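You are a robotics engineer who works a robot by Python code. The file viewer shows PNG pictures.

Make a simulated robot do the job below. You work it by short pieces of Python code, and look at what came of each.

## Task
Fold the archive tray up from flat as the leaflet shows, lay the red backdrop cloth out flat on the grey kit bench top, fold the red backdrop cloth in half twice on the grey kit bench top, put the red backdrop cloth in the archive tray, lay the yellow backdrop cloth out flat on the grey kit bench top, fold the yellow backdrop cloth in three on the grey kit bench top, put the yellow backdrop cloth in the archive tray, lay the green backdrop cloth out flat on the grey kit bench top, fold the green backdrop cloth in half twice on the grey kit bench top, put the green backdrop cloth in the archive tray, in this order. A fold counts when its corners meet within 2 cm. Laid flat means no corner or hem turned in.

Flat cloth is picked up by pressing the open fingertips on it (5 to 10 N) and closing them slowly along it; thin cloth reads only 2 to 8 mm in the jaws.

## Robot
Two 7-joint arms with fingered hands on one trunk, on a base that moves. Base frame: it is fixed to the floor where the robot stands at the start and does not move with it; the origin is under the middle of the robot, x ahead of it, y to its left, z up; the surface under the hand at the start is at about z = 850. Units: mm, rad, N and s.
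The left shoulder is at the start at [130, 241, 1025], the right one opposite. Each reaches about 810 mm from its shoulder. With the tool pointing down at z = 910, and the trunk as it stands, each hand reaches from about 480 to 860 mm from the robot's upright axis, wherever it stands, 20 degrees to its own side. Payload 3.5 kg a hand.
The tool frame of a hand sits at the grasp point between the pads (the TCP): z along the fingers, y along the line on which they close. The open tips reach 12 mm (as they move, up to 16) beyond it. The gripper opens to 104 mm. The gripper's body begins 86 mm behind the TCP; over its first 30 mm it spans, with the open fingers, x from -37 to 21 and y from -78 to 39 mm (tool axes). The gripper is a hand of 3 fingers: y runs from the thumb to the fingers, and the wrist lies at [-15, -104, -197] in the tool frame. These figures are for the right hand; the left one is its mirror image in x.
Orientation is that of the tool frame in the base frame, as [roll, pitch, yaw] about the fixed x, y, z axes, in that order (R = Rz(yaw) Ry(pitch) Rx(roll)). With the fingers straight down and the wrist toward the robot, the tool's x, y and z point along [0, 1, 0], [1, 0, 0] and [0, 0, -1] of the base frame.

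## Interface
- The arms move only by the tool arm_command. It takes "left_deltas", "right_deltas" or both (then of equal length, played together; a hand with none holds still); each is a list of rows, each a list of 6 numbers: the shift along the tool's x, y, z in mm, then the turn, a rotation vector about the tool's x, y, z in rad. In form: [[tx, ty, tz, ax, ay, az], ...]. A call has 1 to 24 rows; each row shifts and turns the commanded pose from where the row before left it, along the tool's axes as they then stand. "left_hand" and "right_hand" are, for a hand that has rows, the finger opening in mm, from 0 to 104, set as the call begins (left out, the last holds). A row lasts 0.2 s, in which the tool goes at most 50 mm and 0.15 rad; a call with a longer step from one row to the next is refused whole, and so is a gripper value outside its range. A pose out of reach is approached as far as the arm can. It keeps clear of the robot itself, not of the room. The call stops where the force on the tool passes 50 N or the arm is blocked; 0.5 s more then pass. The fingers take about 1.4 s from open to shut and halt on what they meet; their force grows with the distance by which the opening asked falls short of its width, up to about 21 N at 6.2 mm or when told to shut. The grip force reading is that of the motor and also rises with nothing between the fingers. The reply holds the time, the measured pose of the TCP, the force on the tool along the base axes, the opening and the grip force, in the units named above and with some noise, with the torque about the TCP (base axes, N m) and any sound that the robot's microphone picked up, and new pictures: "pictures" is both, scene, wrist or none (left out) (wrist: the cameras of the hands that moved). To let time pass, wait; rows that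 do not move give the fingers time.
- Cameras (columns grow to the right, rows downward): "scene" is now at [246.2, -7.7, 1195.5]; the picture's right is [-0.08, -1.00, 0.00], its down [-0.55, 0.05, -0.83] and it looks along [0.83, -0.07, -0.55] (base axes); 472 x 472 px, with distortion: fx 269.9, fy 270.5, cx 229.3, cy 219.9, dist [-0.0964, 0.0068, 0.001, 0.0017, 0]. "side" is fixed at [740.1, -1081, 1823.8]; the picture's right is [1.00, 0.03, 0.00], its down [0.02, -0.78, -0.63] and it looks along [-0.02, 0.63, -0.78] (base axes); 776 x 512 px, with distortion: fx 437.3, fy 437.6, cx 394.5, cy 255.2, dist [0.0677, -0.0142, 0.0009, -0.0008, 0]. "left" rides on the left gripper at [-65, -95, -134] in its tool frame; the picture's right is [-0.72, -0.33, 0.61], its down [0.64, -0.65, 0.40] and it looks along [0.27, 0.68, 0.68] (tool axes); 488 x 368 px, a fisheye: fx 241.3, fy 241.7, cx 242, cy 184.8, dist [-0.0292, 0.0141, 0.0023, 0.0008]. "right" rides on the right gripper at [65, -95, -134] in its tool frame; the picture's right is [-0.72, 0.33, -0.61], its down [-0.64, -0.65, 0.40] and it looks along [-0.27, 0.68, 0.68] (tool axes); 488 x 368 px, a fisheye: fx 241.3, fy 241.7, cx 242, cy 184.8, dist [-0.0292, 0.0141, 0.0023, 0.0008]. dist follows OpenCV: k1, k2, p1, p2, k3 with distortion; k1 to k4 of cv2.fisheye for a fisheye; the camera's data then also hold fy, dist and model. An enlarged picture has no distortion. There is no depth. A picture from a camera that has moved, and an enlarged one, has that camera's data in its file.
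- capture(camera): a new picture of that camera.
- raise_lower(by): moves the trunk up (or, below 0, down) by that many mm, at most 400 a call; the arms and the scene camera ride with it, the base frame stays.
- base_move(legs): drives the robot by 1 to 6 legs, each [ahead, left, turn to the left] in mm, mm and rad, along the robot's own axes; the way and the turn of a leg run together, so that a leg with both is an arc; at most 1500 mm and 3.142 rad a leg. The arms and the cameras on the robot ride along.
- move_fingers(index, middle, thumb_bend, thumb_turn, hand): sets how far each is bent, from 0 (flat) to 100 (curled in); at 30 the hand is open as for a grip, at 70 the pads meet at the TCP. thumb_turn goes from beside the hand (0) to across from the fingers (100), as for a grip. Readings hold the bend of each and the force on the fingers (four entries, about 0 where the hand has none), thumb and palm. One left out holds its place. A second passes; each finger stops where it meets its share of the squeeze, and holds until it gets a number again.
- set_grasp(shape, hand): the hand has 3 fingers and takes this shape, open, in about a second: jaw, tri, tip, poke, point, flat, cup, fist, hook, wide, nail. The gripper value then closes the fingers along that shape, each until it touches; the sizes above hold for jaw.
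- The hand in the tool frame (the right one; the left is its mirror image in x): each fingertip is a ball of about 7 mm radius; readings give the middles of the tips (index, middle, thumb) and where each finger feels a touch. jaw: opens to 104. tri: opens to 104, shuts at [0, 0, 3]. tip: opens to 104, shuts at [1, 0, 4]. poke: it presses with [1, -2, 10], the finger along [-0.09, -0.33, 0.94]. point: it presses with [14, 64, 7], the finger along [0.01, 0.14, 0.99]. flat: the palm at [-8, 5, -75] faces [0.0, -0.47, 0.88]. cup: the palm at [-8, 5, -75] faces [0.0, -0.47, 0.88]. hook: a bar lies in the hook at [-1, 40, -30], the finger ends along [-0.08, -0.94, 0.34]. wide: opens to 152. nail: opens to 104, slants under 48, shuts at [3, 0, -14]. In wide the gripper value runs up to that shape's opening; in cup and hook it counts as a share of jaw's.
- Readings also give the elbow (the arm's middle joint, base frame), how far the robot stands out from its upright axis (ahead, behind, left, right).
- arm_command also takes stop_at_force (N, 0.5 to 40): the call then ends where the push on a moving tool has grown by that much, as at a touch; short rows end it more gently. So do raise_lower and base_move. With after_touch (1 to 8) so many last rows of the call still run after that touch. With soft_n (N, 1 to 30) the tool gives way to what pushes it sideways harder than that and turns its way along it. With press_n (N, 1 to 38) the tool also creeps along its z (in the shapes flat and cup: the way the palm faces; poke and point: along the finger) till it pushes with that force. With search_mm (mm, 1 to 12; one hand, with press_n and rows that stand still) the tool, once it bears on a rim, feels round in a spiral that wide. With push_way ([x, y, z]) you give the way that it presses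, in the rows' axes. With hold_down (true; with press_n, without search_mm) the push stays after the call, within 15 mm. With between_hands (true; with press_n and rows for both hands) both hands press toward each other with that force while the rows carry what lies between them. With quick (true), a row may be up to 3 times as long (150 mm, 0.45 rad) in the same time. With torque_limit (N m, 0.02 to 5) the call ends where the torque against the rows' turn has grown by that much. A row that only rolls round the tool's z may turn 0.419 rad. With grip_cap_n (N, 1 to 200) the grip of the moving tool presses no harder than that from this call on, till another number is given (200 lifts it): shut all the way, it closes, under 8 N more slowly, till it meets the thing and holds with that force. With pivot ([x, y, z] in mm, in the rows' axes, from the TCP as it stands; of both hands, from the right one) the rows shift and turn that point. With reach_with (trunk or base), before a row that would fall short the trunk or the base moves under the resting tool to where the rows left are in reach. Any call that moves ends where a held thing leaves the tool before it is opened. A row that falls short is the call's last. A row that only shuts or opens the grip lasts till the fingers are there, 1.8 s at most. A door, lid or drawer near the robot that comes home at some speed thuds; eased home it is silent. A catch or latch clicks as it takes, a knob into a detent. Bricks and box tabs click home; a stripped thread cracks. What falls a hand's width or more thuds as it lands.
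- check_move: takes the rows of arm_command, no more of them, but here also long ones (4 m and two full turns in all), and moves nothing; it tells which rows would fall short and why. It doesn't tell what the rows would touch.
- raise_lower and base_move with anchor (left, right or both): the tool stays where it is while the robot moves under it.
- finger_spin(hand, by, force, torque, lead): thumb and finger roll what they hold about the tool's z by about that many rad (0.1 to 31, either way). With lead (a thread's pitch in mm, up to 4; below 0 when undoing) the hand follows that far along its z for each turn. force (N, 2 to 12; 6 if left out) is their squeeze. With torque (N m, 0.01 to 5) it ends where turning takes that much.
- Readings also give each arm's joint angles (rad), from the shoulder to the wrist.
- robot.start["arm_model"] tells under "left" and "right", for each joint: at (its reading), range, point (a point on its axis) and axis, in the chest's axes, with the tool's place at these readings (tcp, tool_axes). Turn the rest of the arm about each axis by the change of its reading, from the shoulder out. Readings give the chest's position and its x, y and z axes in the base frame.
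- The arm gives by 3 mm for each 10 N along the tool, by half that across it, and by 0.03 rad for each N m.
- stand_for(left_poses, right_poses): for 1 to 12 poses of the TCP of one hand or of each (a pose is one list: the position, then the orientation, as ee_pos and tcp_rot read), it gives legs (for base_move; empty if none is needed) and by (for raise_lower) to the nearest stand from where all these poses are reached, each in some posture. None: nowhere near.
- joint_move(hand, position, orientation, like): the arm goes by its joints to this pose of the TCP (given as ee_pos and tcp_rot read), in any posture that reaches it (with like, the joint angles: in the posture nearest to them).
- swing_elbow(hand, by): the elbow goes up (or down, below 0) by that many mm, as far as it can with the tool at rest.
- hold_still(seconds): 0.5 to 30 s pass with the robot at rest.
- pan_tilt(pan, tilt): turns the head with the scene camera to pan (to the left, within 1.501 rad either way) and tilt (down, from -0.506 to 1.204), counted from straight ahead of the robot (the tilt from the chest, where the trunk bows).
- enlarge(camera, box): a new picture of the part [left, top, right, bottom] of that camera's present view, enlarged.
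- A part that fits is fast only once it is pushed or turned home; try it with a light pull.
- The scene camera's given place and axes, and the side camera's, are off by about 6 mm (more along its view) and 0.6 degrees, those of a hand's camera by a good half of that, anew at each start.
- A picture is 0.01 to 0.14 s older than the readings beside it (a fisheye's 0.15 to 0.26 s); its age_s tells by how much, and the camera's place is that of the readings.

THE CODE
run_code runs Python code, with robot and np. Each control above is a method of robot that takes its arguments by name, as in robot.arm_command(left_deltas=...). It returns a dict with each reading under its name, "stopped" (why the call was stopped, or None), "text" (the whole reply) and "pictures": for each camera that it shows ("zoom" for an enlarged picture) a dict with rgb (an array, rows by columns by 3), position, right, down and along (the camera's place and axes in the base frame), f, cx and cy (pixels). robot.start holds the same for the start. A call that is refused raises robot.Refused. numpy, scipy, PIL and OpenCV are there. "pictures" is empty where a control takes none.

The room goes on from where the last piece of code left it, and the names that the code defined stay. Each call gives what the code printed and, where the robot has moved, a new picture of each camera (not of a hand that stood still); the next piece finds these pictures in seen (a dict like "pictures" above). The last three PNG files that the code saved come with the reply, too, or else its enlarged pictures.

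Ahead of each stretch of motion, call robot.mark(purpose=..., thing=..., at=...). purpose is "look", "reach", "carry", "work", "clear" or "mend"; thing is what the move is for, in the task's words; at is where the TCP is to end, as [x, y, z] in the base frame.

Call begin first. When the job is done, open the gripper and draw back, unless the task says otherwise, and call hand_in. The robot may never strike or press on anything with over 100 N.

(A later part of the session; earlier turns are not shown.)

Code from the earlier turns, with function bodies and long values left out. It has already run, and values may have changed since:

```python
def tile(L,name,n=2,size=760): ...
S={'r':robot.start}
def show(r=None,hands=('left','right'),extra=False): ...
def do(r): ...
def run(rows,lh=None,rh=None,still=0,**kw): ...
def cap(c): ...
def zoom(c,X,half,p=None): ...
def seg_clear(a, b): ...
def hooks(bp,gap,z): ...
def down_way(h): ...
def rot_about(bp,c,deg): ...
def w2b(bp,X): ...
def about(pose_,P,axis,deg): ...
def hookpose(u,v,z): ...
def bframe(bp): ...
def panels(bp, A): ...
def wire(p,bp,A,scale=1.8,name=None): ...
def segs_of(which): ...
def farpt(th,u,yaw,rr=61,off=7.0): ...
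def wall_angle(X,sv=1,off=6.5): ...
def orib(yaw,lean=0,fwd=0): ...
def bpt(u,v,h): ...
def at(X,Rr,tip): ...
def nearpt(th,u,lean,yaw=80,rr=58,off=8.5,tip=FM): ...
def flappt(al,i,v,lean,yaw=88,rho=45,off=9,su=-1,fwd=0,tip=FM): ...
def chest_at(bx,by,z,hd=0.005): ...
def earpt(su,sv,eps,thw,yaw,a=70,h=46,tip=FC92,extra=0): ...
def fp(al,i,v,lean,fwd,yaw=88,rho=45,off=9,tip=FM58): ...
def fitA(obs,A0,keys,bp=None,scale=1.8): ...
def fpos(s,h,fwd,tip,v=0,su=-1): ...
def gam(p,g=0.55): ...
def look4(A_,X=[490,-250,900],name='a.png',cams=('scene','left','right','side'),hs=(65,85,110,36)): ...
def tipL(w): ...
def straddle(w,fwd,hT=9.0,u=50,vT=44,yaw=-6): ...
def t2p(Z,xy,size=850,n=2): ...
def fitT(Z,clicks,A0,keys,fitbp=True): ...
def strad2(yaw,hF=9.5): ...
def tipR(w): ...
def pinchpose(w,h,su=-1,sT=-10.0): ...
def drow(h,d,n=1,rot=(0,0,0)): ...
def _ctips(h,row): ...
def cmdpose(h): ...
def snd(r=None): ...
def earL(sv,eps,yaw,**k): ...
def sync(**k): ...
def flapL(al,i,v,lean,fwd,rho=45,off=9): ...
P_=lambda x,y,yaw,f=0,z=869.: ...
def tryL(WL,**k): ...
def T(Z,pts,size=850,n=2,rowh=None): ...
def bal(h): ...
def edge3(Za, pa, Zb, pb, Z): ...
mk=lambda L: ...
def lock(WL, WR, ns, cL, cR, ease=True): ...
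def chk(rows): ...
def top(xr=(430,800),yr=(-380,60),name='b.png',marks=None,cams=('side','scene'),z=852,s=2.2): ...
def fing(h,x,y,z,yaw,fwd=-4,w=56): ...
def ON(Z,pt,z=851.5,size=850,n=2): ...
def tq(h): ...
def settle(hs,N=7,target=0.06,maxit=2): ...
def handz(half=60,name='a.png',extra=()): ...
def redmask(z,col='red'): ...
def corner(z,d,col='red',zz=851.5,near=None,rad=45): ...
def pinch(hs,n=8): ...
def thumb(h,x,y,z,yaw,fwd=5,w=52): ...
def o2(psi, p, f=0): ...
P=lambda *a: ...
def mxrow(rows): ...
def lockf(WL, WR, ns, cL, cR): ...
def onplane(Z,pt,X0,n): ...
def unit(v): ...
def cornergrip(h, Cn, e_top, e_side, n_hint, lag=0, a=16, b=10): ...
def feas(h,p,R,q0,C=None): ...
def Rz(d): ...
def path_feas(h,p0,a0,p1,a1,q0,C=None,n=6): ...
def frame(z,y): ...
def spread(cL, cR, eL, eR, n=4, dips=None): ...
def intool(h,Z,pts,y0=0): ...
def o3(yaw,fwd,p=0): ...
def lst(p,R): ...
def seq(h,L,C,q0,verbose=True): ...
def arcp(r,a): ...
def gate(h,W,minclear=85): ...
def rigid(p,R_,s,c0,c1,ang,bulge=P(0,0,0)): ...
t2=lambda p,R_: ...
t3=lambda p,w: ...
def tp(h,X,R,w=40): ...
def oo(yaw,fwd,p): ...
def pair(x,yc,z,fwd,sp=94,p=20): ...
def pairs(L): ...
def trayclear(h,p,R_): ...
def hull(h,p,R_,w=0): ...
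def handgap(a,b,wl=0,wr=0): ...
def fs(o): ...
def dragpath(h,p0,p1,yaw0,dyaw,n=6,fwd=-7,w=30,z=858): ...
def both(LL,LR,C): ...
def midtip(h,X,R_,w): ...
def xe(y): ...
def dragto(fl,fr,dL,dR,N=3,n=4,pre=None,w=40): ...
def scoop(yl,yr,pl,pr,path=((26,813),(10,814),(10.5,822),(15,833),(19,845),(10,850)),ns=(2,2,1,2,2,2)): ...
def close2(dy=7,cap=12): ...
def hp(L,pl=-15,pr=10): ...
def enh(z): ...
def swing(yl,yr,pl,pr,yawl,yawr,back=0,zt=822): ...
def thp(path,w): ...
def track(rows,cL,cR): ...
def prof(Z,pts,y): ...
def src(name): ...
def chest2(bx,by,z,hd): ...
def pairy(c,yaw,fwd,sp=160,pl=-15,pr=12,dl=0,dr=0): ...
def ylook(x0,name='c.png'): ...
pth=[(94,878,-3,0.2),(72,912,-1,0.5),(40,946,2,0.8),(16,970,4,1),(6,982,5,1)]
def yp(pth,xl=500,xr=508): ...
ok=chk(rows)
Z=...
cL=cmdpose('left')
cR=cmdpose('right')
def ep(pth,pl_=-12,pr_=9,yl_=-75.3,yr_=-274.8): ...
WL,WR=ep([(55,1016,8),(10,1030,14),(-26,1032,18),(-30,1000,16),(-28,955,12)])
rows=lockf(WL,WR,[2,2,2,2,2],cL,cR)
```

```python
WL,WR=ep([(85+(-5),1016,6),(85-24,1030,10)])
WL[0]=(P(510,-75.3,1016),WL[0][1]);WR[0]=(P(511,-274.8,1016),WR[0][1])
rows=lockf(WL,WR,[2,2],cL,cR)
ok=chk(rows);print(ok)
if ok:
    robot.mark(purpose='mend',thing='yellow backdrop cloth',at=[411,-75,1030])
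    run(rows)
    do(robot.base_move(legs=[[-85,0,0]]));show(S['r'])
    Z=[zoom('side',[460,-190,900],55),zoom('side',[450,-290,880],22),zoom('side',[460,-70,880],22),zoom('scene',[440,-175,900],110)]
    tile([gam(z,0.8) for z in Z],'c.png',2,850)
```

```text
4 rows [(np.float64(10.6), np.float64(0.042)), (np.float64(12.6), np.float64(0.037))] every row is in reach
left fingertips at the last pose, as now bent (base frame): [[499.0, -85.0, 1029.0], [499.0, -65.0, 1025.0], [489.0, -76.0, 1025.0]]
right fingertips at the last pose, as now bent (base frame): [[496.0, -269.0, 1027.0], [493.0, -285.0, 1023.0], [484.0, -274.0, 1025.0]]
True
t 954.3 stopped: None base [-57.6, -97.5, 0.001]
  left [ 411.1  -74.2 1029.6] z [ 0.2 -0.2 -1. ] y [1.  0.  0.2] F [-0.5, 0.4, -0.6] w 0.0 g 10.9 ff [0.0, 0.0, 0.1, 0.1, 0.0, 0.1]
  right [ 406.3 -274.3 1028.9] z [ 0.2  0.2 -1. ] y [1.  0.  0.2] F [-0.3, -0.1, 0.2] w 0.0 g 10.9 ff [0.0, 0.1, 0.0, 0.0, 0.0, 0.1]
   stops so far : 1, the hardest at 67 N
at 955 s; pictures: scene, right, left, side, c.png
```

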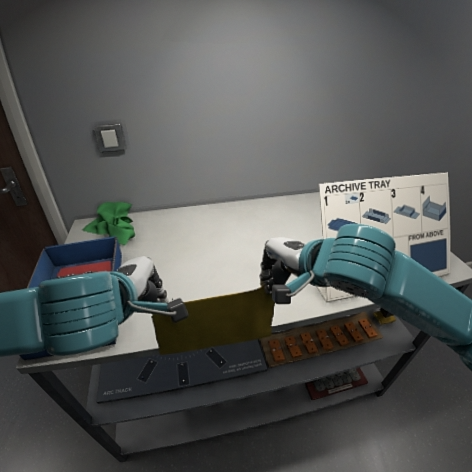

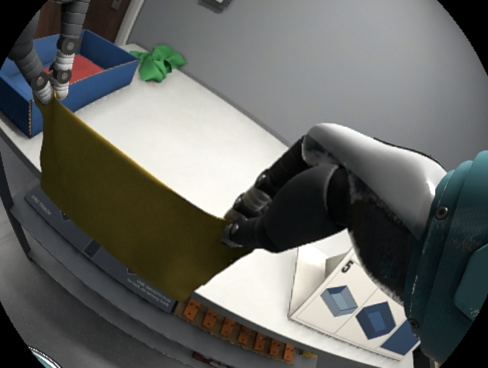

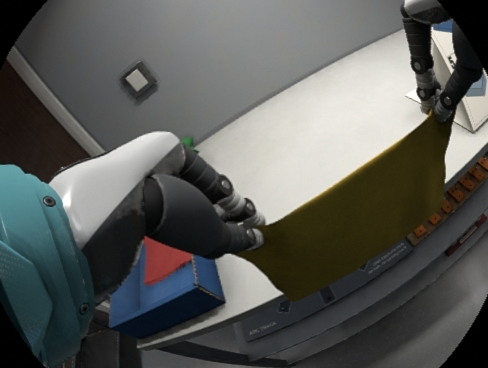

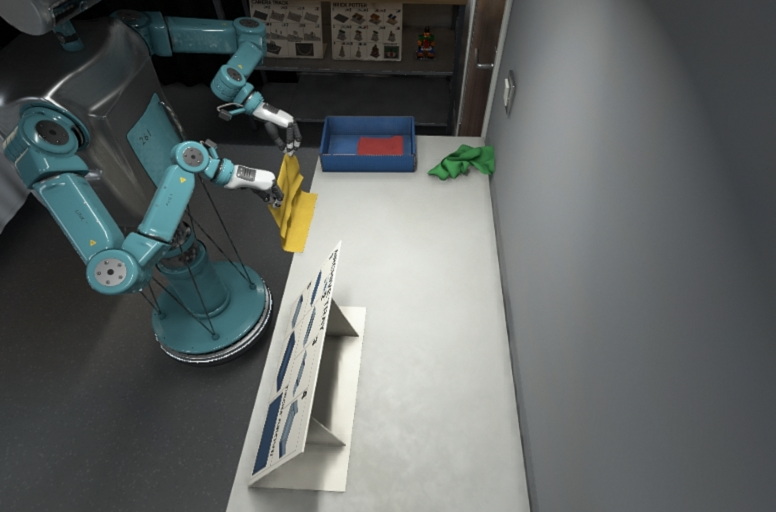

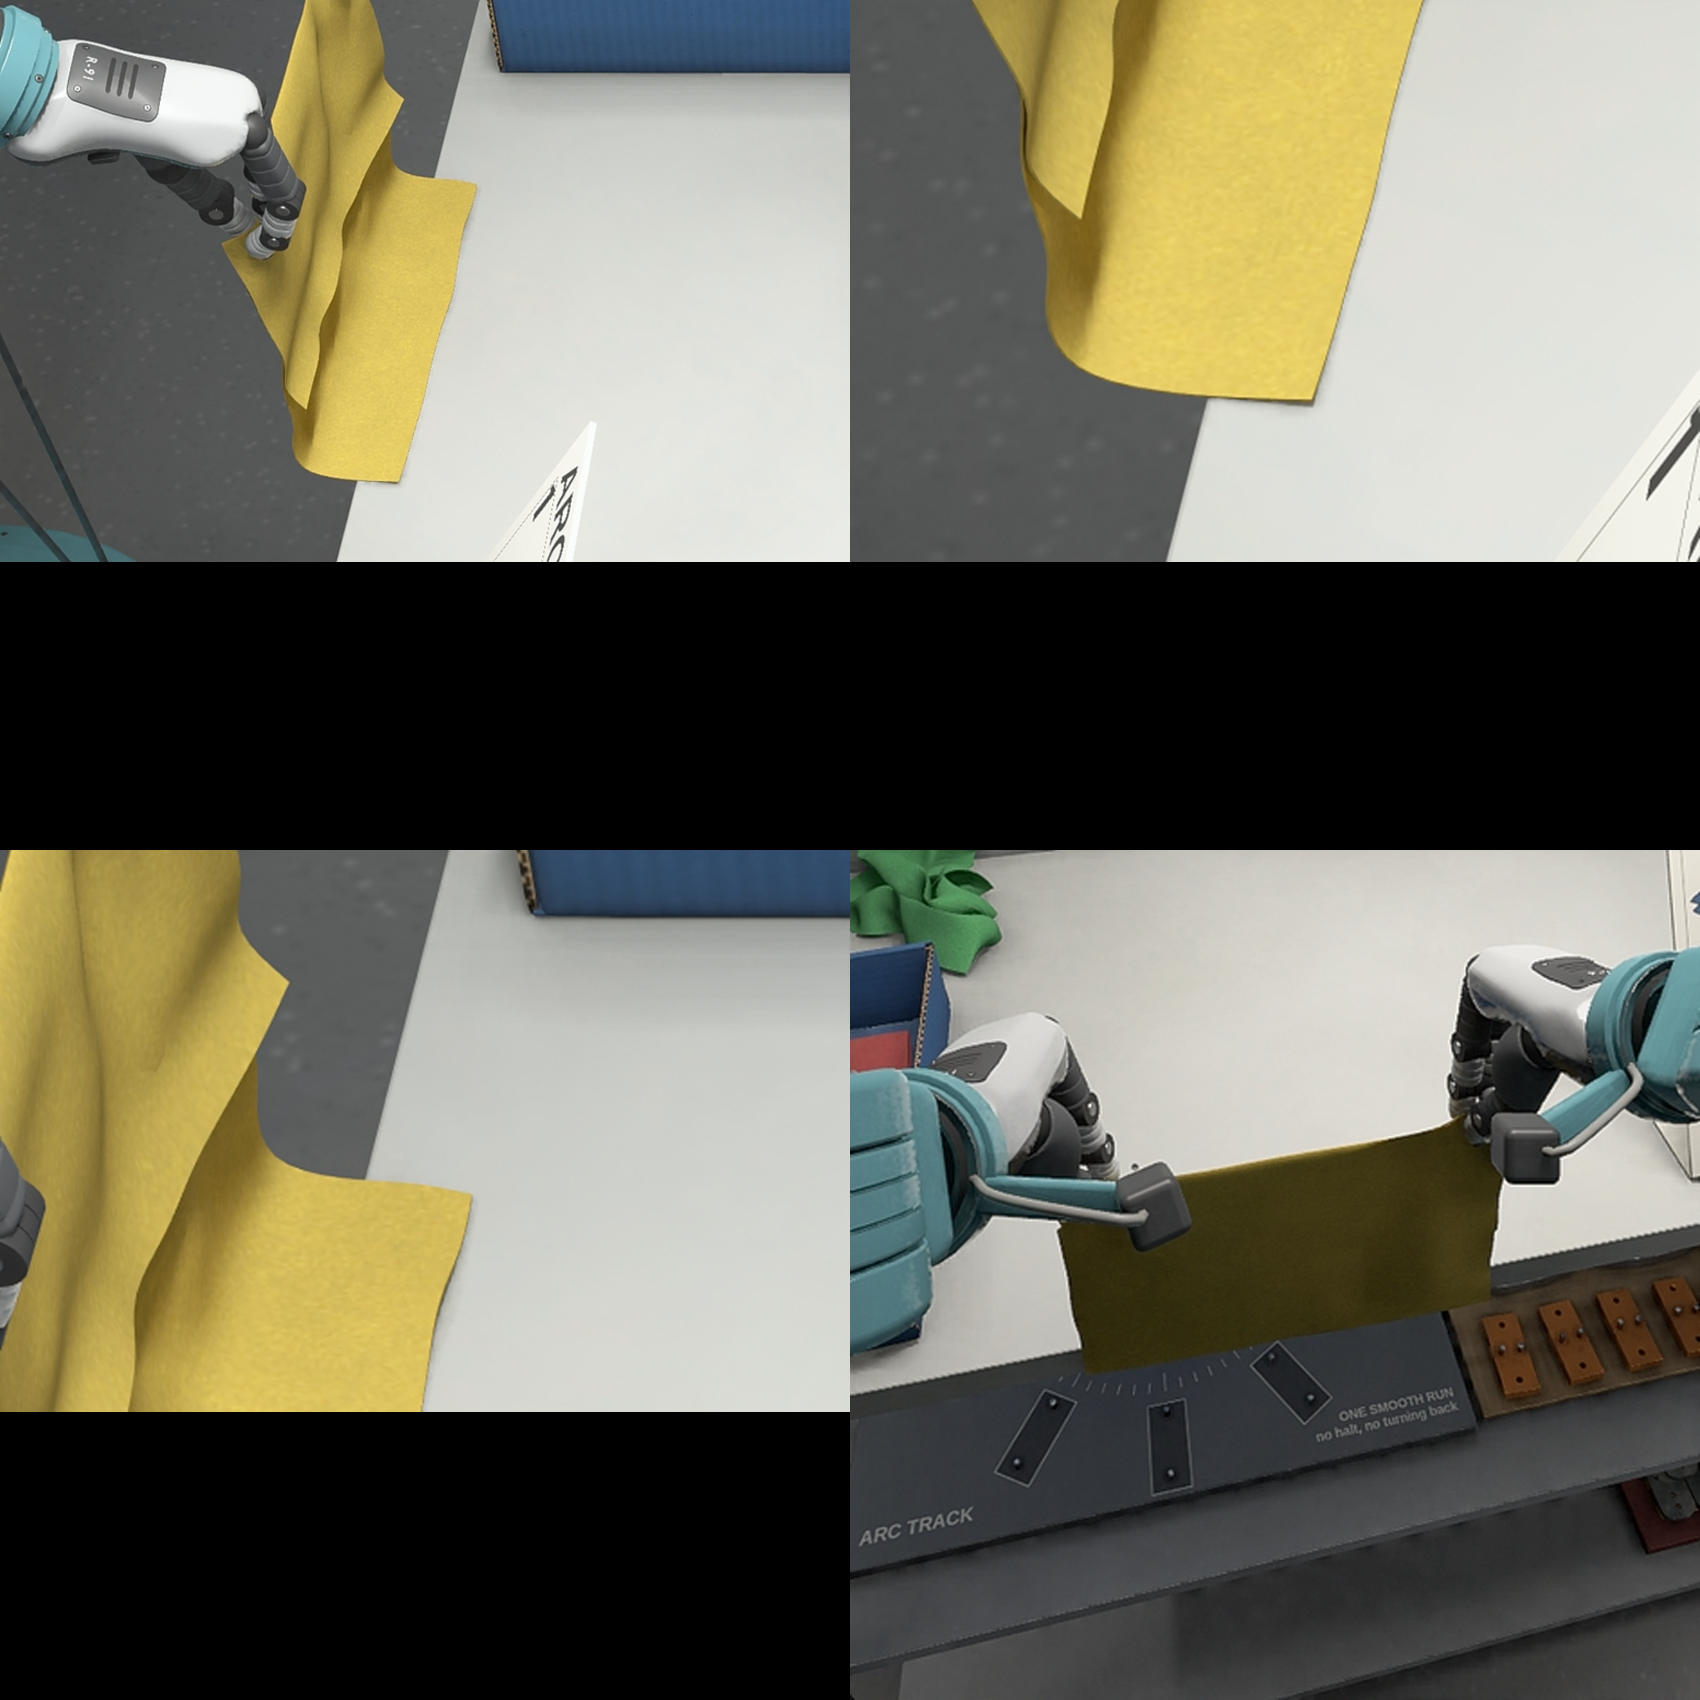

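```python
cL=cmdpose('left');cR=cmdpose('right')
def ep(pth,pl_=-12,pr_=9,yl_=-74.5,yr_=-274.0): return [(P(xe(yl_)+dx,yl_,z),o3(0,f,pl_)) for dx,z,f in pth],[(P(xe(yr_)+dx,yr_,z),o3(0,f,pr_)) for dx,z,f in pth]
WL,WR=ep([(-40,1046,10),(-52,1040,10),(-50,990,8),(-42,940,4),(-30,905,0)])
rows=lockf(WL,WR,[2,2,3,2,2],cL,cR)
ok=chk(rows) and gate('right',WR);print(ok)
if ok:
    robot.mark(purpose='mend',thing='yellow backdrop cloth',at=[405,-75,905])
    run(rows,still=1)
    Z=[zoom('side',[420,-190,820],60),zoom('side',[410,-290,790],35),cap('right'),zoom('scene',[420,-175,800],130)]
    tile([gam(z,0.8) for z in Z],'c.png',2,850)
```

```text
11 rows [(np.float64(25.6), np.float64(0.039)), (np.float64(25.6), np.float64(0.039))] every row is in reach
left fingertips at the last pose, as now bent (base frame): [[408.0, -84.0, 903.0], [407.0, -64.0, 900.0], [397.0, -75.0, 901.0]]
right fingertips at the last pose, as now bent (base frame): [[405.0, -269.0, 900.0], [401.0, -284.0, 898.0], [392.0, -274.0, 900.0]]
right [(0.0, 0.0, 0.1, 4.0, 253.0), (0.0, 0.0, 0.05, 4.0, 258.0), (0.0, 0.0, 0.12, 4.0, 241.0), (0.0, 0.0, 0.25, 4.0, 225.0), (0.0, 0.0, 0.39, 4.0, 214.0)]
True
at 961 s; pictures: scene, right, left, side, c.png
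```

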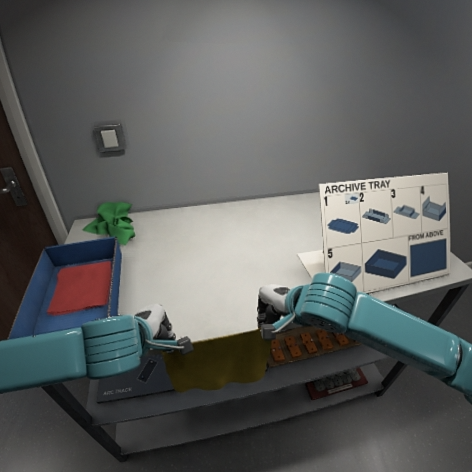

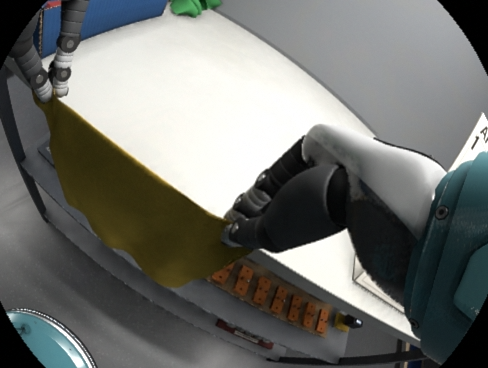

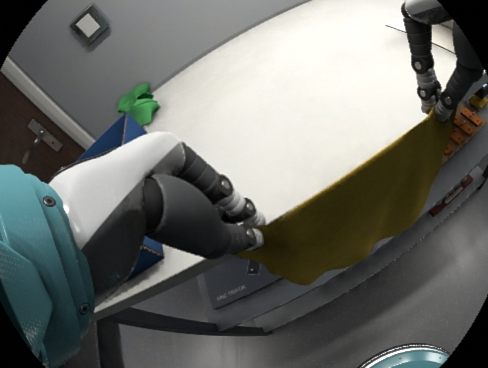

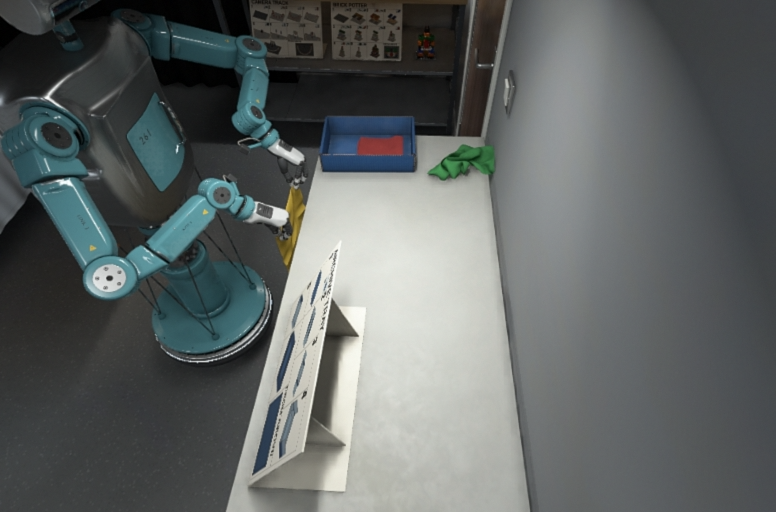

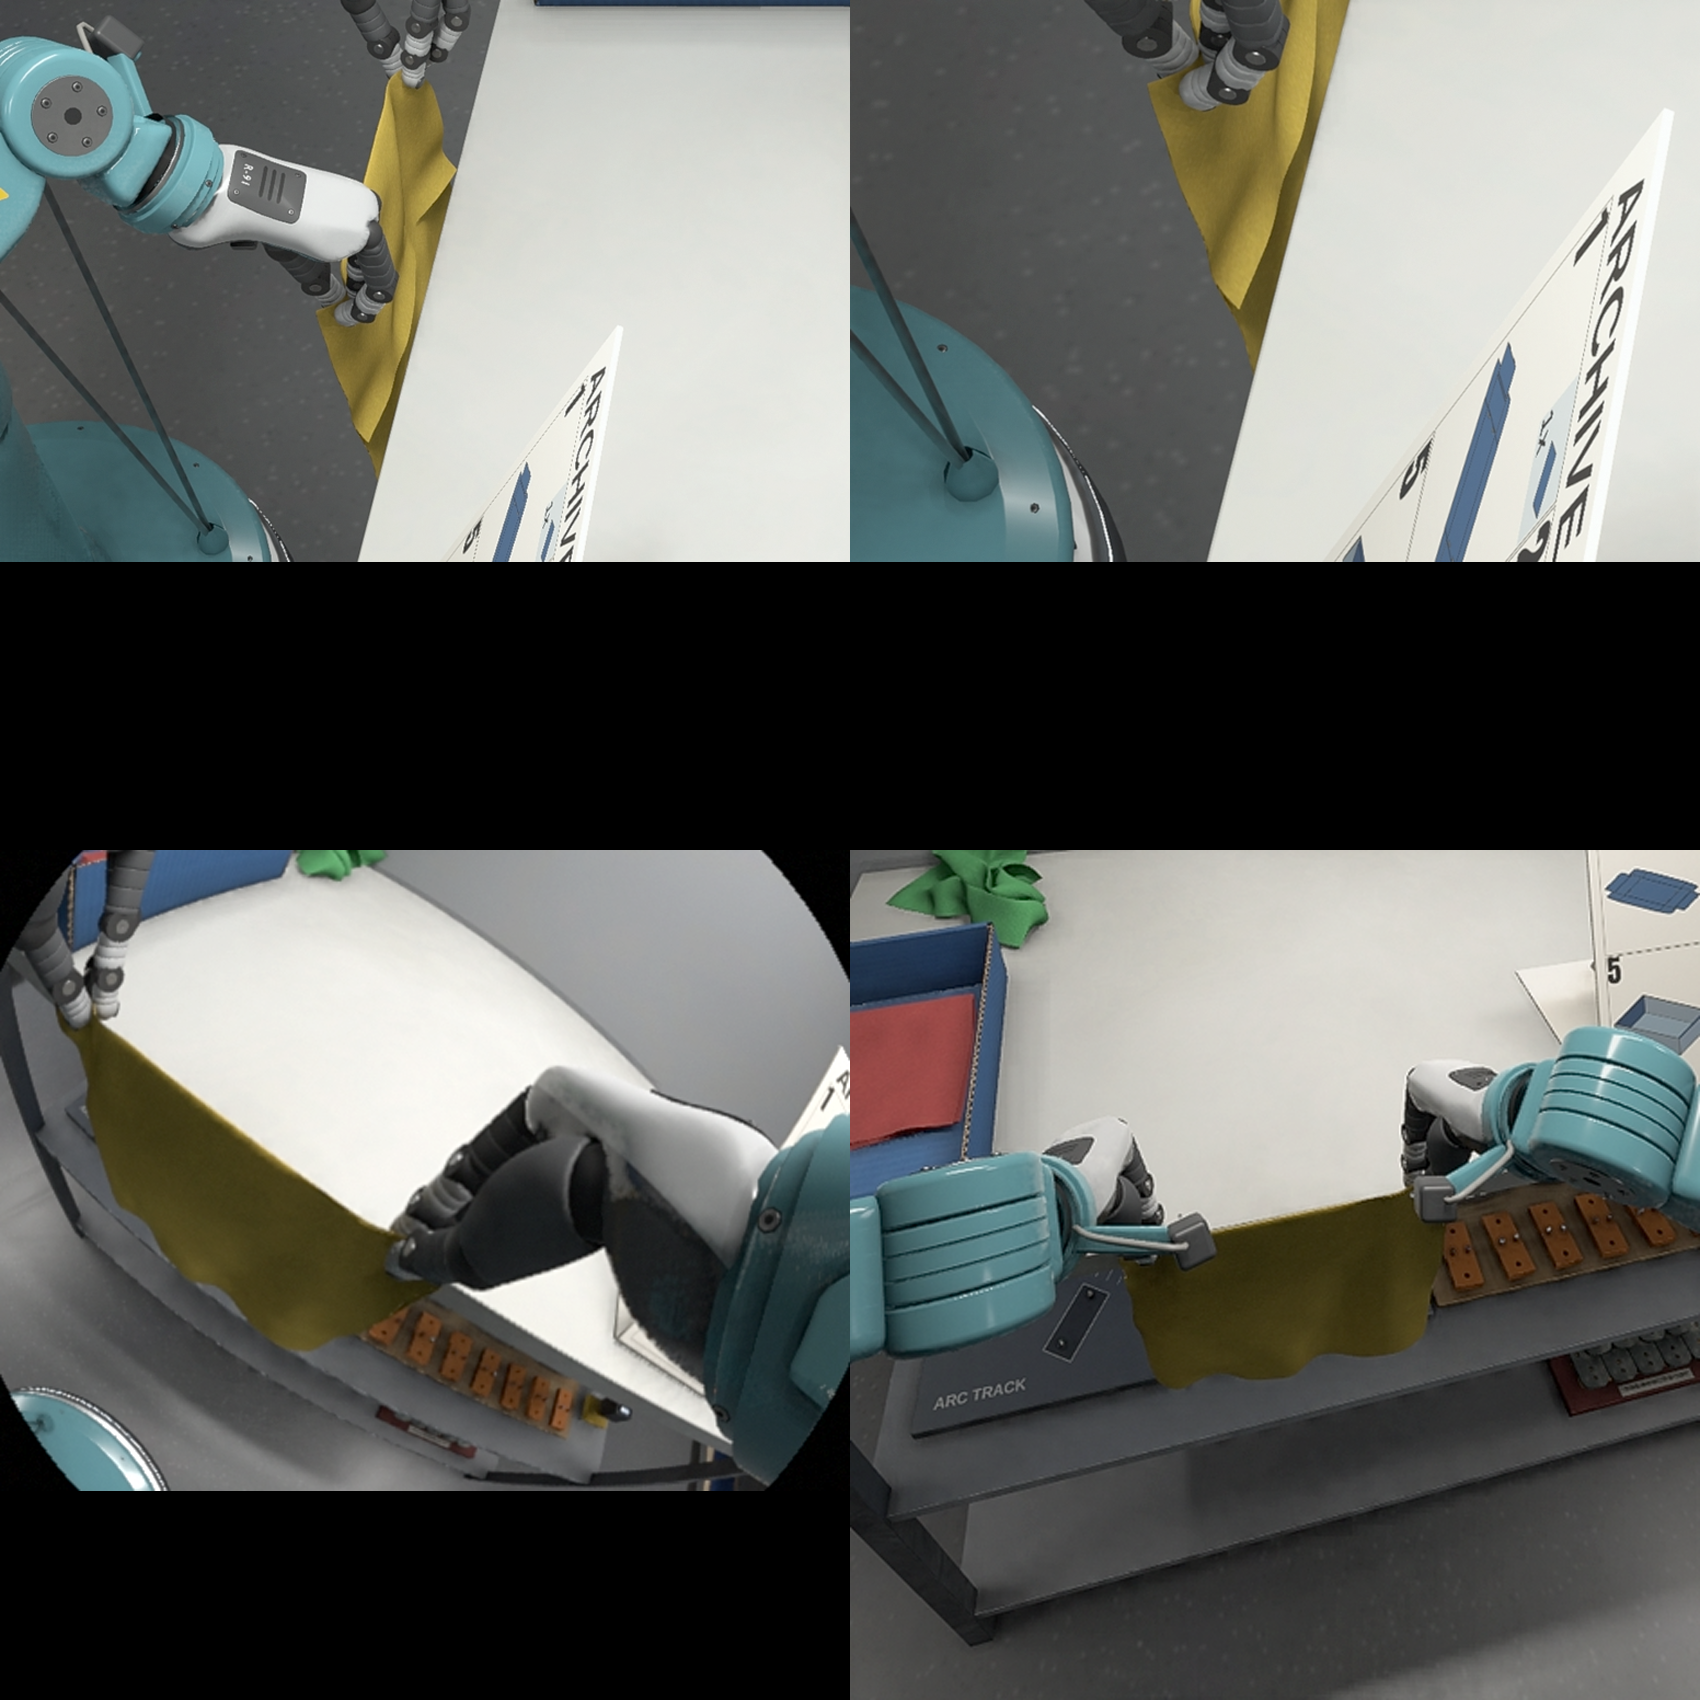

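```python
robot.mark(purpose='work',thing='yellow backdrop cloth',at=[610,-75,878])
do(robot.base_move(legs=[[83,-1,0]]));show(S['r'])
cL=cmdpose('left');cR=cmdpose('right');print(cL[0].round(1),cR[0].round(1))
WL,WR=ep([(90,890,-8),(135,881,-15),(176,878,-19)],-14,10,-75.3,-274.8)
rows=lockf(WL,WR,[3,4,4],cL,cR)
ok=chk(rows) and gate('right',WR);print(ok)
if ok:
    run(rows,still=1)
    Z=[zoom('side',[510,-180,850],58),zoom('side',[470,-295,845],25),cap('right'),zoom('scene',[500,-175,850],120)]
    tile([gam(z,0.8) for z in Z],'c.png',2,850)
```

```text
t 962.0 stopped: None base [22.4, -101.7, 0.002]
  left [488.5 -73.9 904.6] z [-0.  -0.2 -1. ] y [ 1.  0. -0.] F [-0.6, 0.1, -0.4] w 0.0 g 11.4 ff [0.0, 0.0, 0.0, 0.0, 0.0, 0.0]
  right [ 483.7 -276.   903.5] z [-0.   0.2 -1. ] y [ 1.  0. -0.] F [-1.0, 1.3, 0.3] w 0.0 g 10.5 ff [0.0, 0.0, 0.1, 0.0, 0.0, 0.1]
   stops so far : 1, the hardest at 67 N
[487.2 -74.2 904.9] [ 482.1 -275.8  904.3]
11 rows [(np.float64(14.3), np.float64(0.054)), (np.float64(14.0), np.float64(0.053))] every row is in reach
left fingertips at the last pose, as now bent (base frame): [[613.0, -86.0, 876.0], [611.0, -66.0, 872.0], [602.0, -77.0, 877.0]]
right fingertips at the last pose, as now bent (base frame): [[609.0, -269.0, 872.0], [605.0, -285.0, 871.0], [598.0, -274.0, 876.0]]
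right [(0.0, 0.0, 0.64, 6.0, 182.0), (0.0, 0.0, 0.62, 6.0, 162.0), (0.0, 0.0, 0.65, 6.0, 144.0)]
True
at 968 s; pictures: scene, right, left, side, c.png
```

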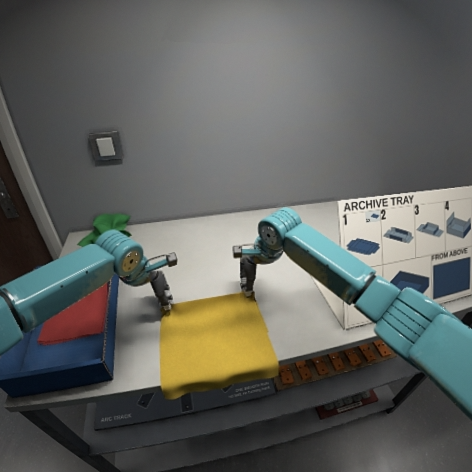

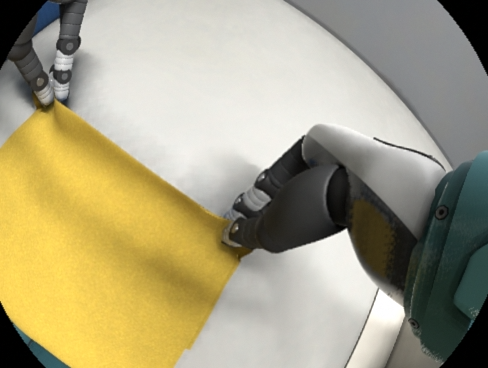

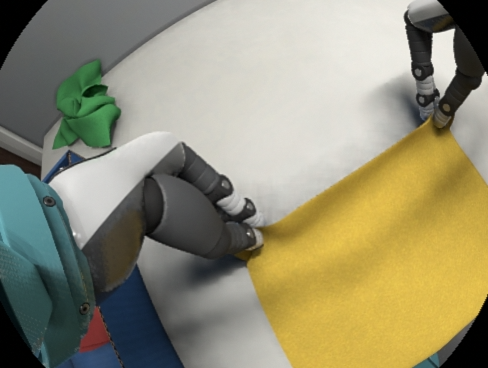

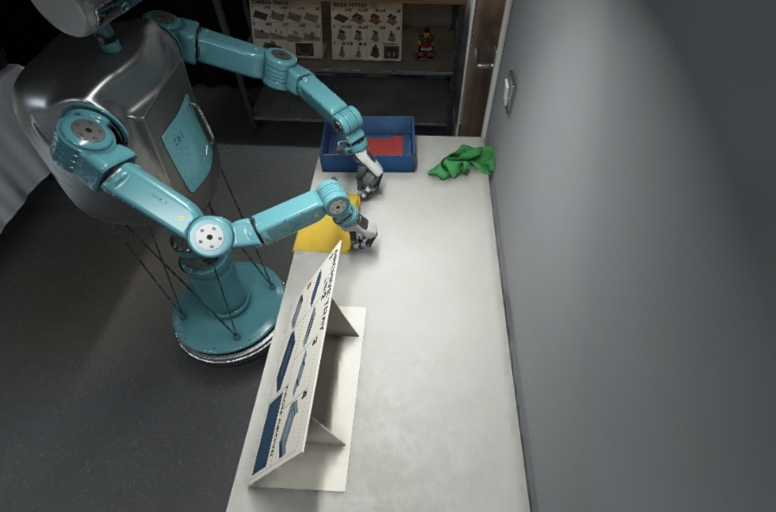

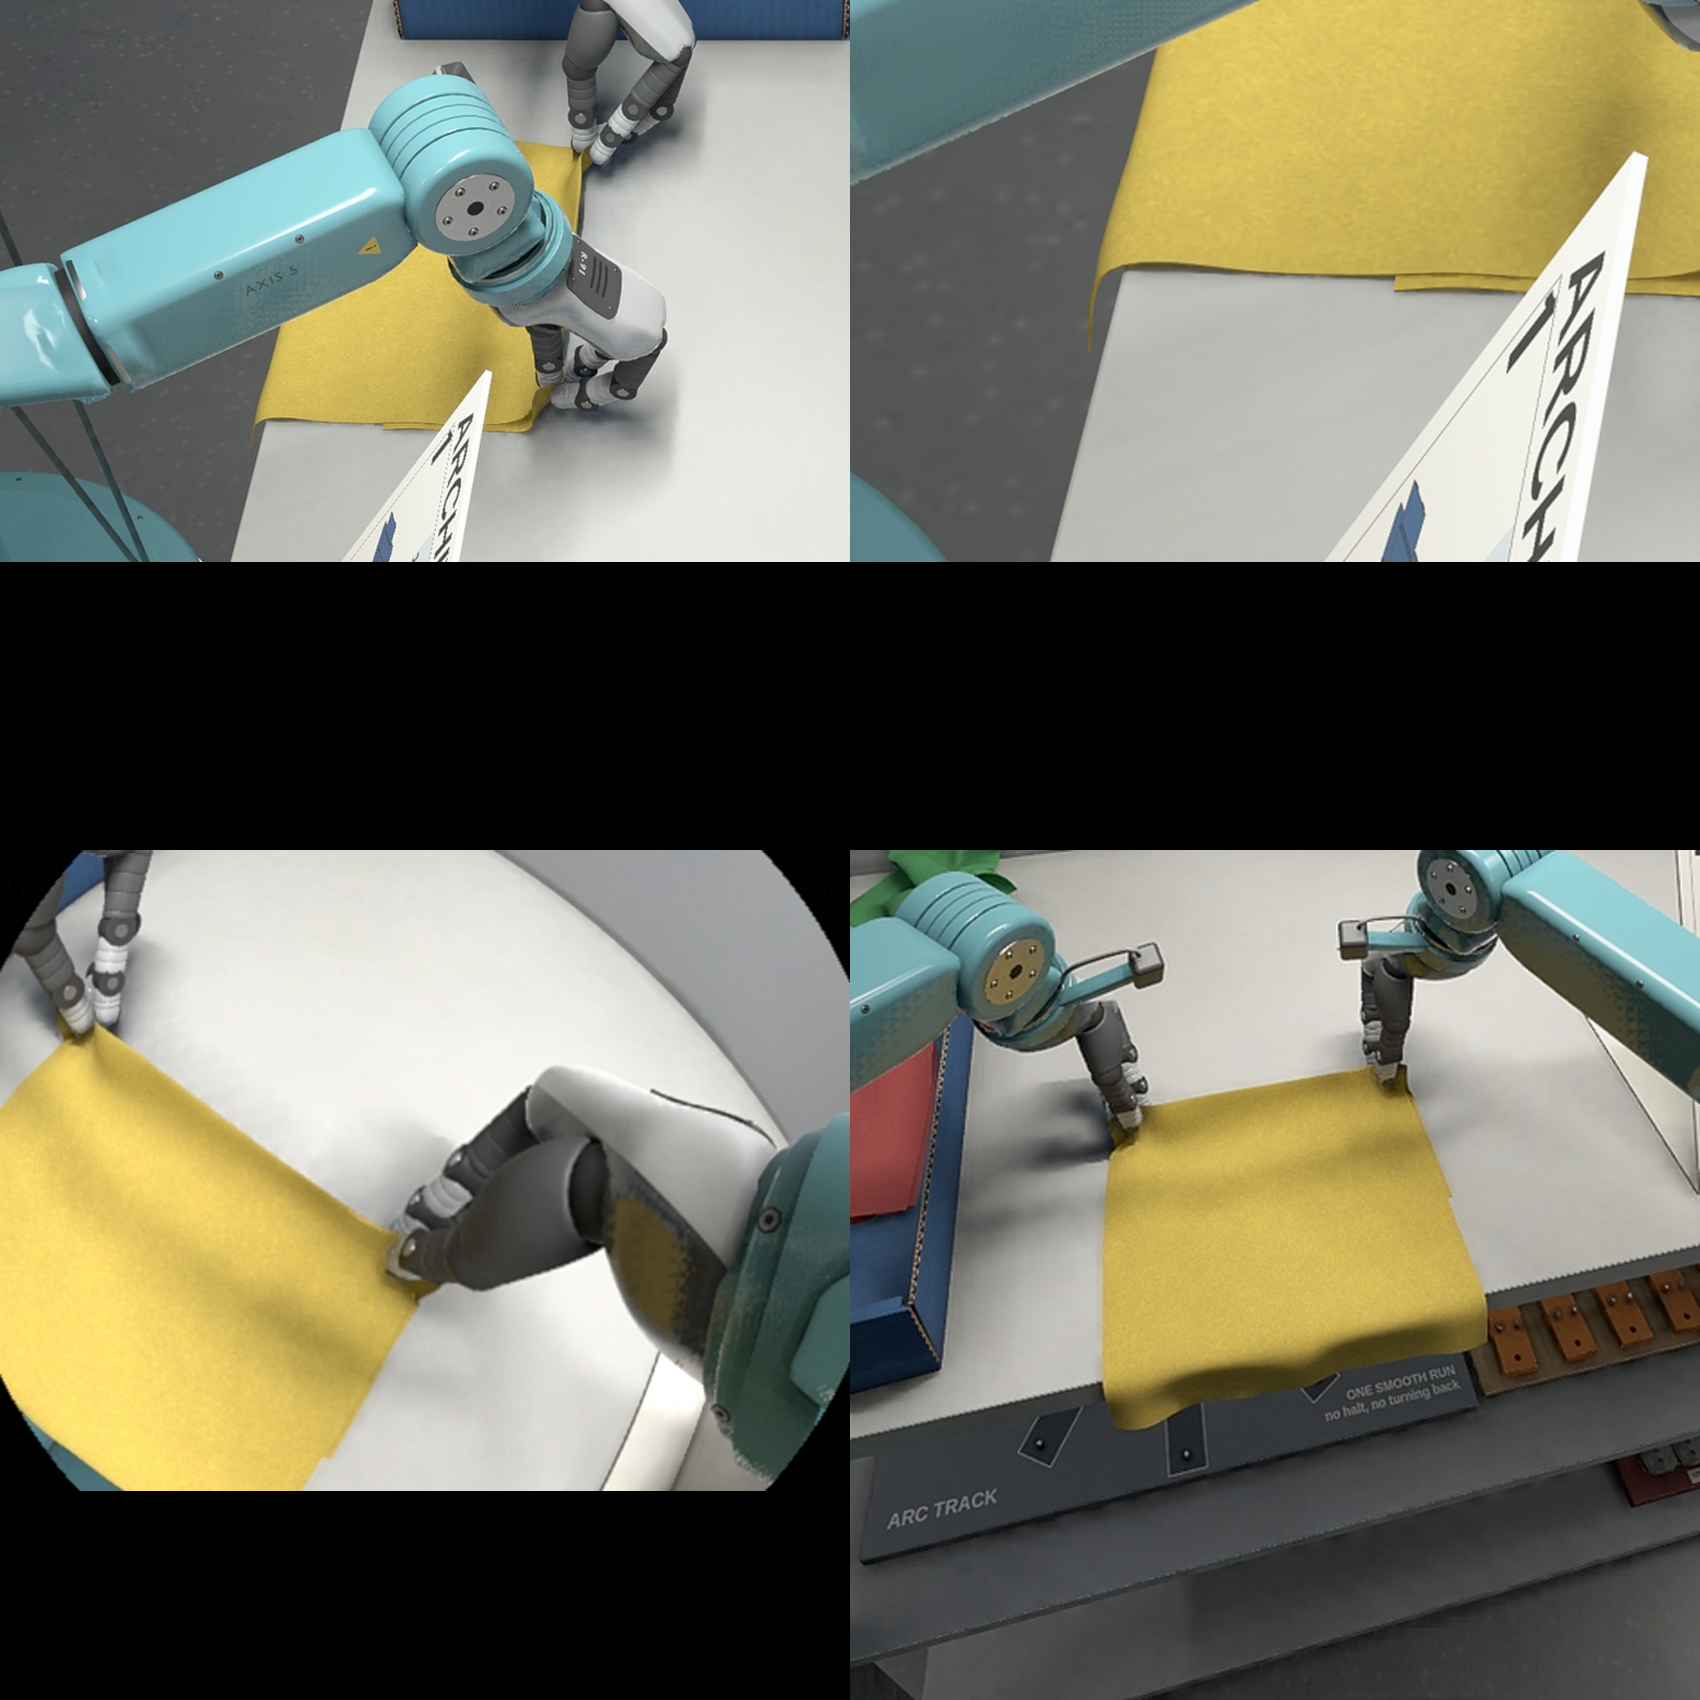

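```python
ON(Z,(1394,290),850.5);ON(Z,(1122,271),850)
prof(Z,[(1394,274),(1250,270),(1150,262),(1115,265),(1098,280),(1090,320),(1089,350)],-295)
Z3=[zoom('side',[500,-296,852],8),zoom('side',[595,-296,860],10),zoom('scene',[520,-52,852],45),zoom('scene',[430,-175,835],90)]
tile([gam(z,0.7) for z in Z3],'a.png',2,850)
```

```text
[ 500.7 -298.2  850.5]
[ 430.3 -293.4  850. ]
[[500.6, -295.0, 853.0], [463.9, -295.0, 853.4], [438.8, -295.0, 855.9], [429.5, -295.0, 854.4], [424.0, -295.0, 848.1], [418.9, -295.0, 831.6], [416.3, -295.0, 819.0]] 109.8
at 968 s; pictures: a.png
```

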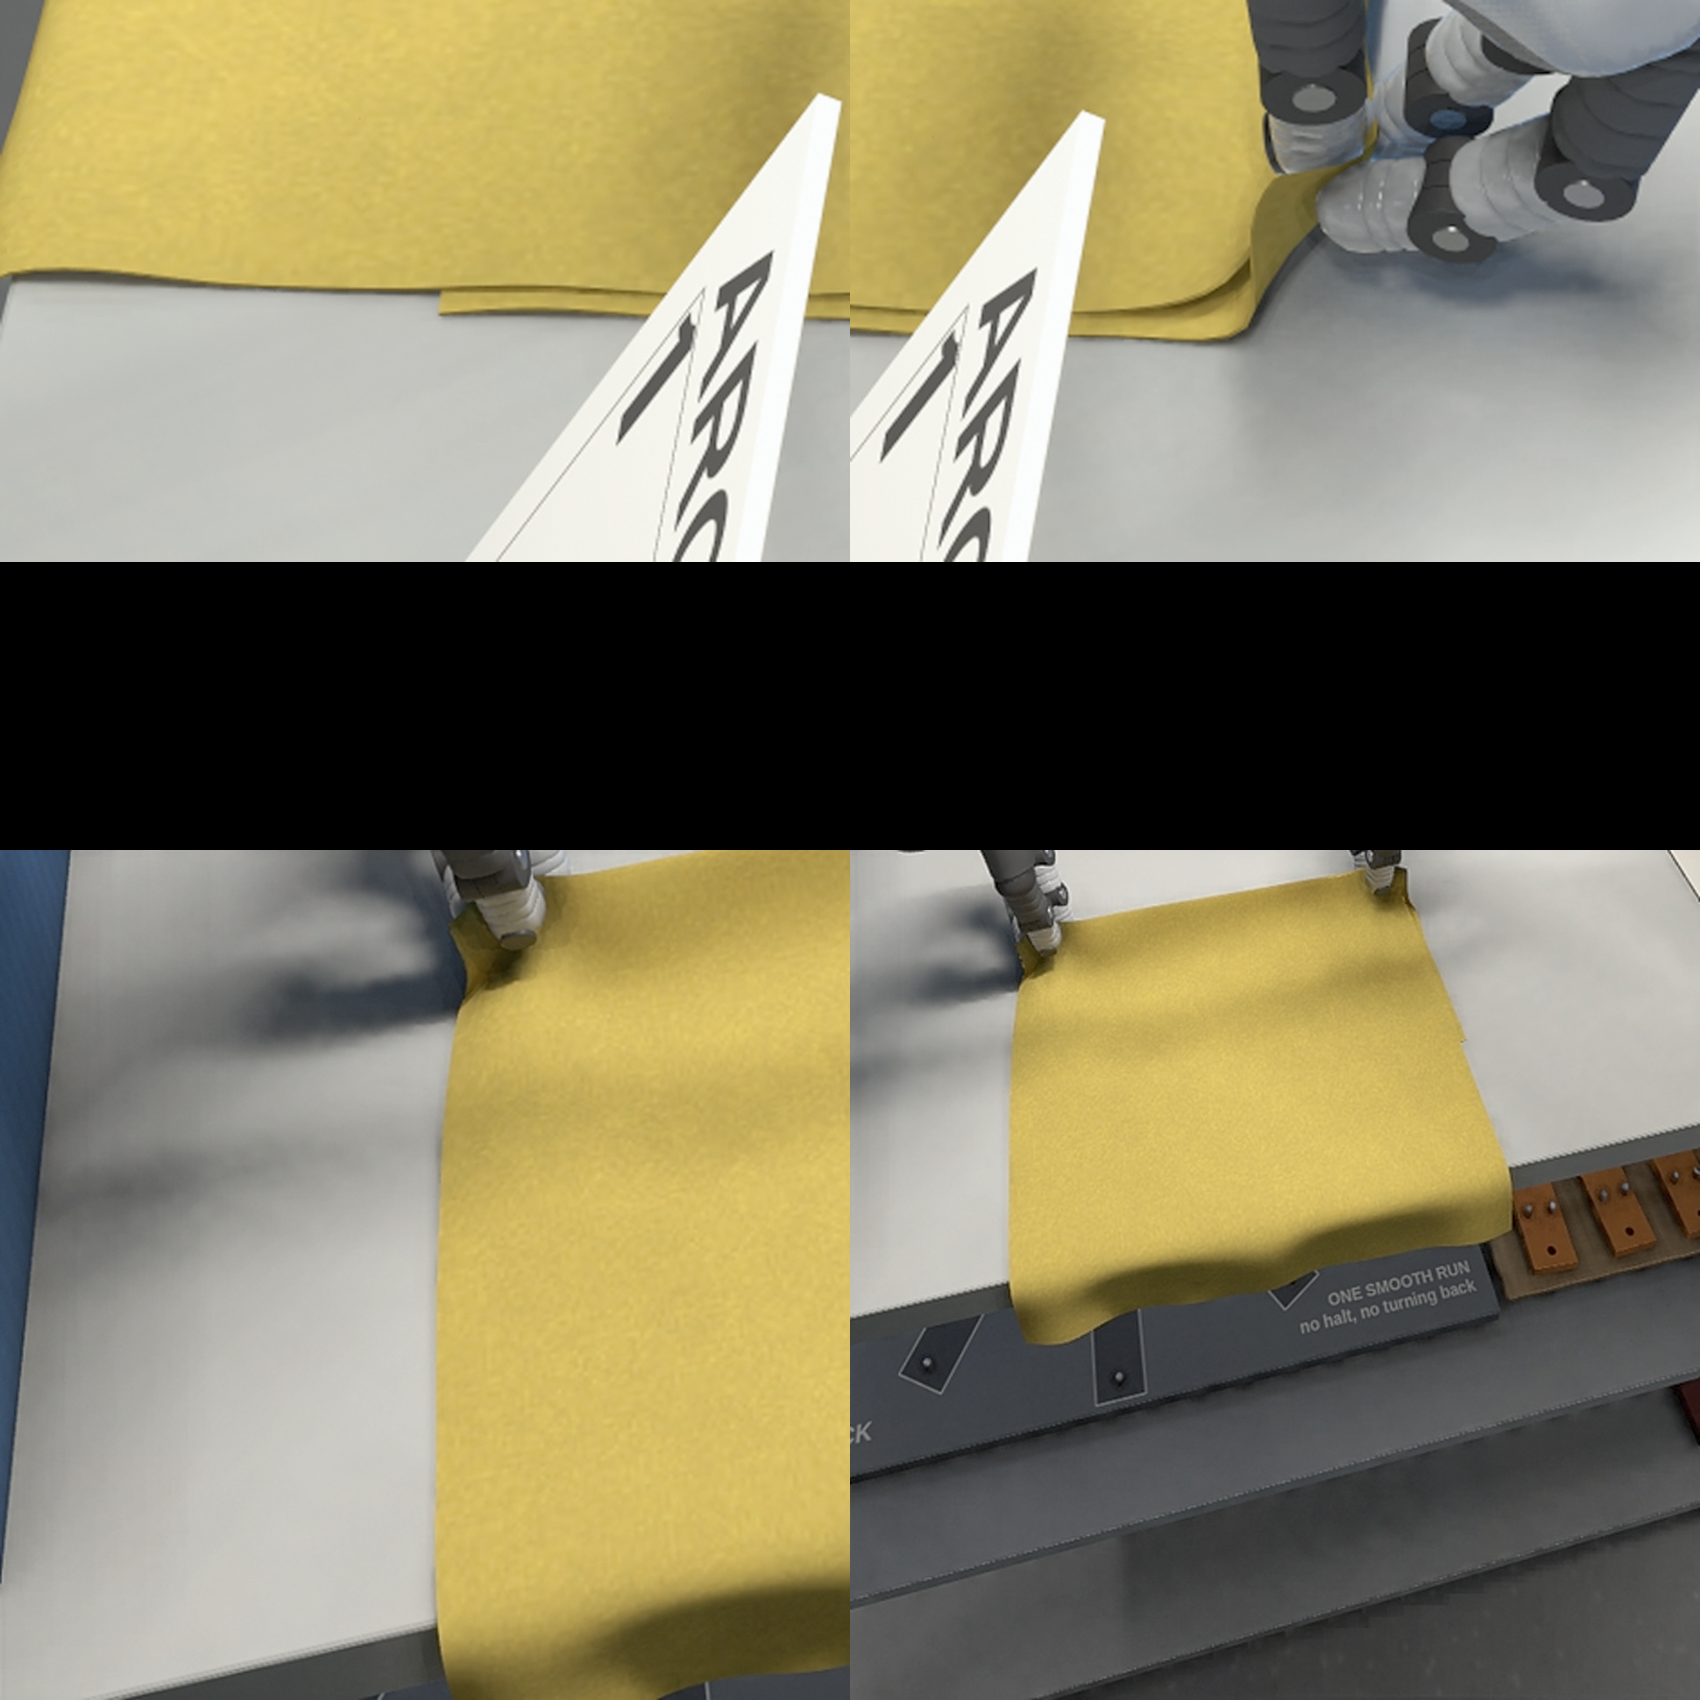

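```python
cL=cmdpose('left');cR=cmdpose('right')
WL,WR=ep([(186,875,-20),(192,870,-20)],-12,9,-75.3,-274.8)
rows=lockf(WL,WR,[2,2],cL,cR)
assert chk(rows)
robot.mark(purpose='work',thing='yellow backdrop cloth',at=[627,-75,870])
run(rows)
tr=track(rows,cL,cR);cL=tr['left'][-1];cR=tr['right'][-1]
WL,WR=ep([(204,880,-19),(210,897,-14),(190,920,-7)],-12,9,-75.3,-274.8)
rows=lockf(WL,WR,[4,2,2],cL,cR)
assert chk(rows)
robot.mark(purpose='clear',thing='yellow backdrop cloth',at=[625,-75,920])
run(rows,44,44)
Z=[zoom('side',[590,-70,855],22),zoom('side',[570,-290,855],26),zoom('right',[600,-90,855],65),zoom('scene',[520,-175,850],110)]
tile([gam(z,0.8) for z in Z],'c.png',2,850)
```

```text
4 rows [(np.float64(5.7), np.float64(0.027)), (np.float64(5.3), np.float64(0.017))] every row is in reach
left fingertips at the last pose, as now bent (base frame): [[629.0, -85.0, 867.0], [627.0, -65.0, 865.0], [618.0, -76.0, 869.0]]
right fingertips at the last pose, as now bent (base frame): [[624.0, -269.0, 865.0], [620.0, -285.0, 864.0], [613.0, -274.0, 869.0]]
8 rows [(np.float64(18.7), np.float64(0.066)), (np.float64(18.7), np.float64(0.066))] every row is in reach
left fingertips at the last pose, as now bent (base frame): [[627.0, -85.0, 918.0], [626.0, -65.0, 915.0], [616.0, -76.0, 917.0]]
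right fingertips at the last pose, as now bent (base frame): [[623.0, -269.0, 915.0], [619.0, -285.0, 913.0], [611.0, -274.0, 917.0]]
at 971 s; pictures: scene, right, left, side, c.png
```

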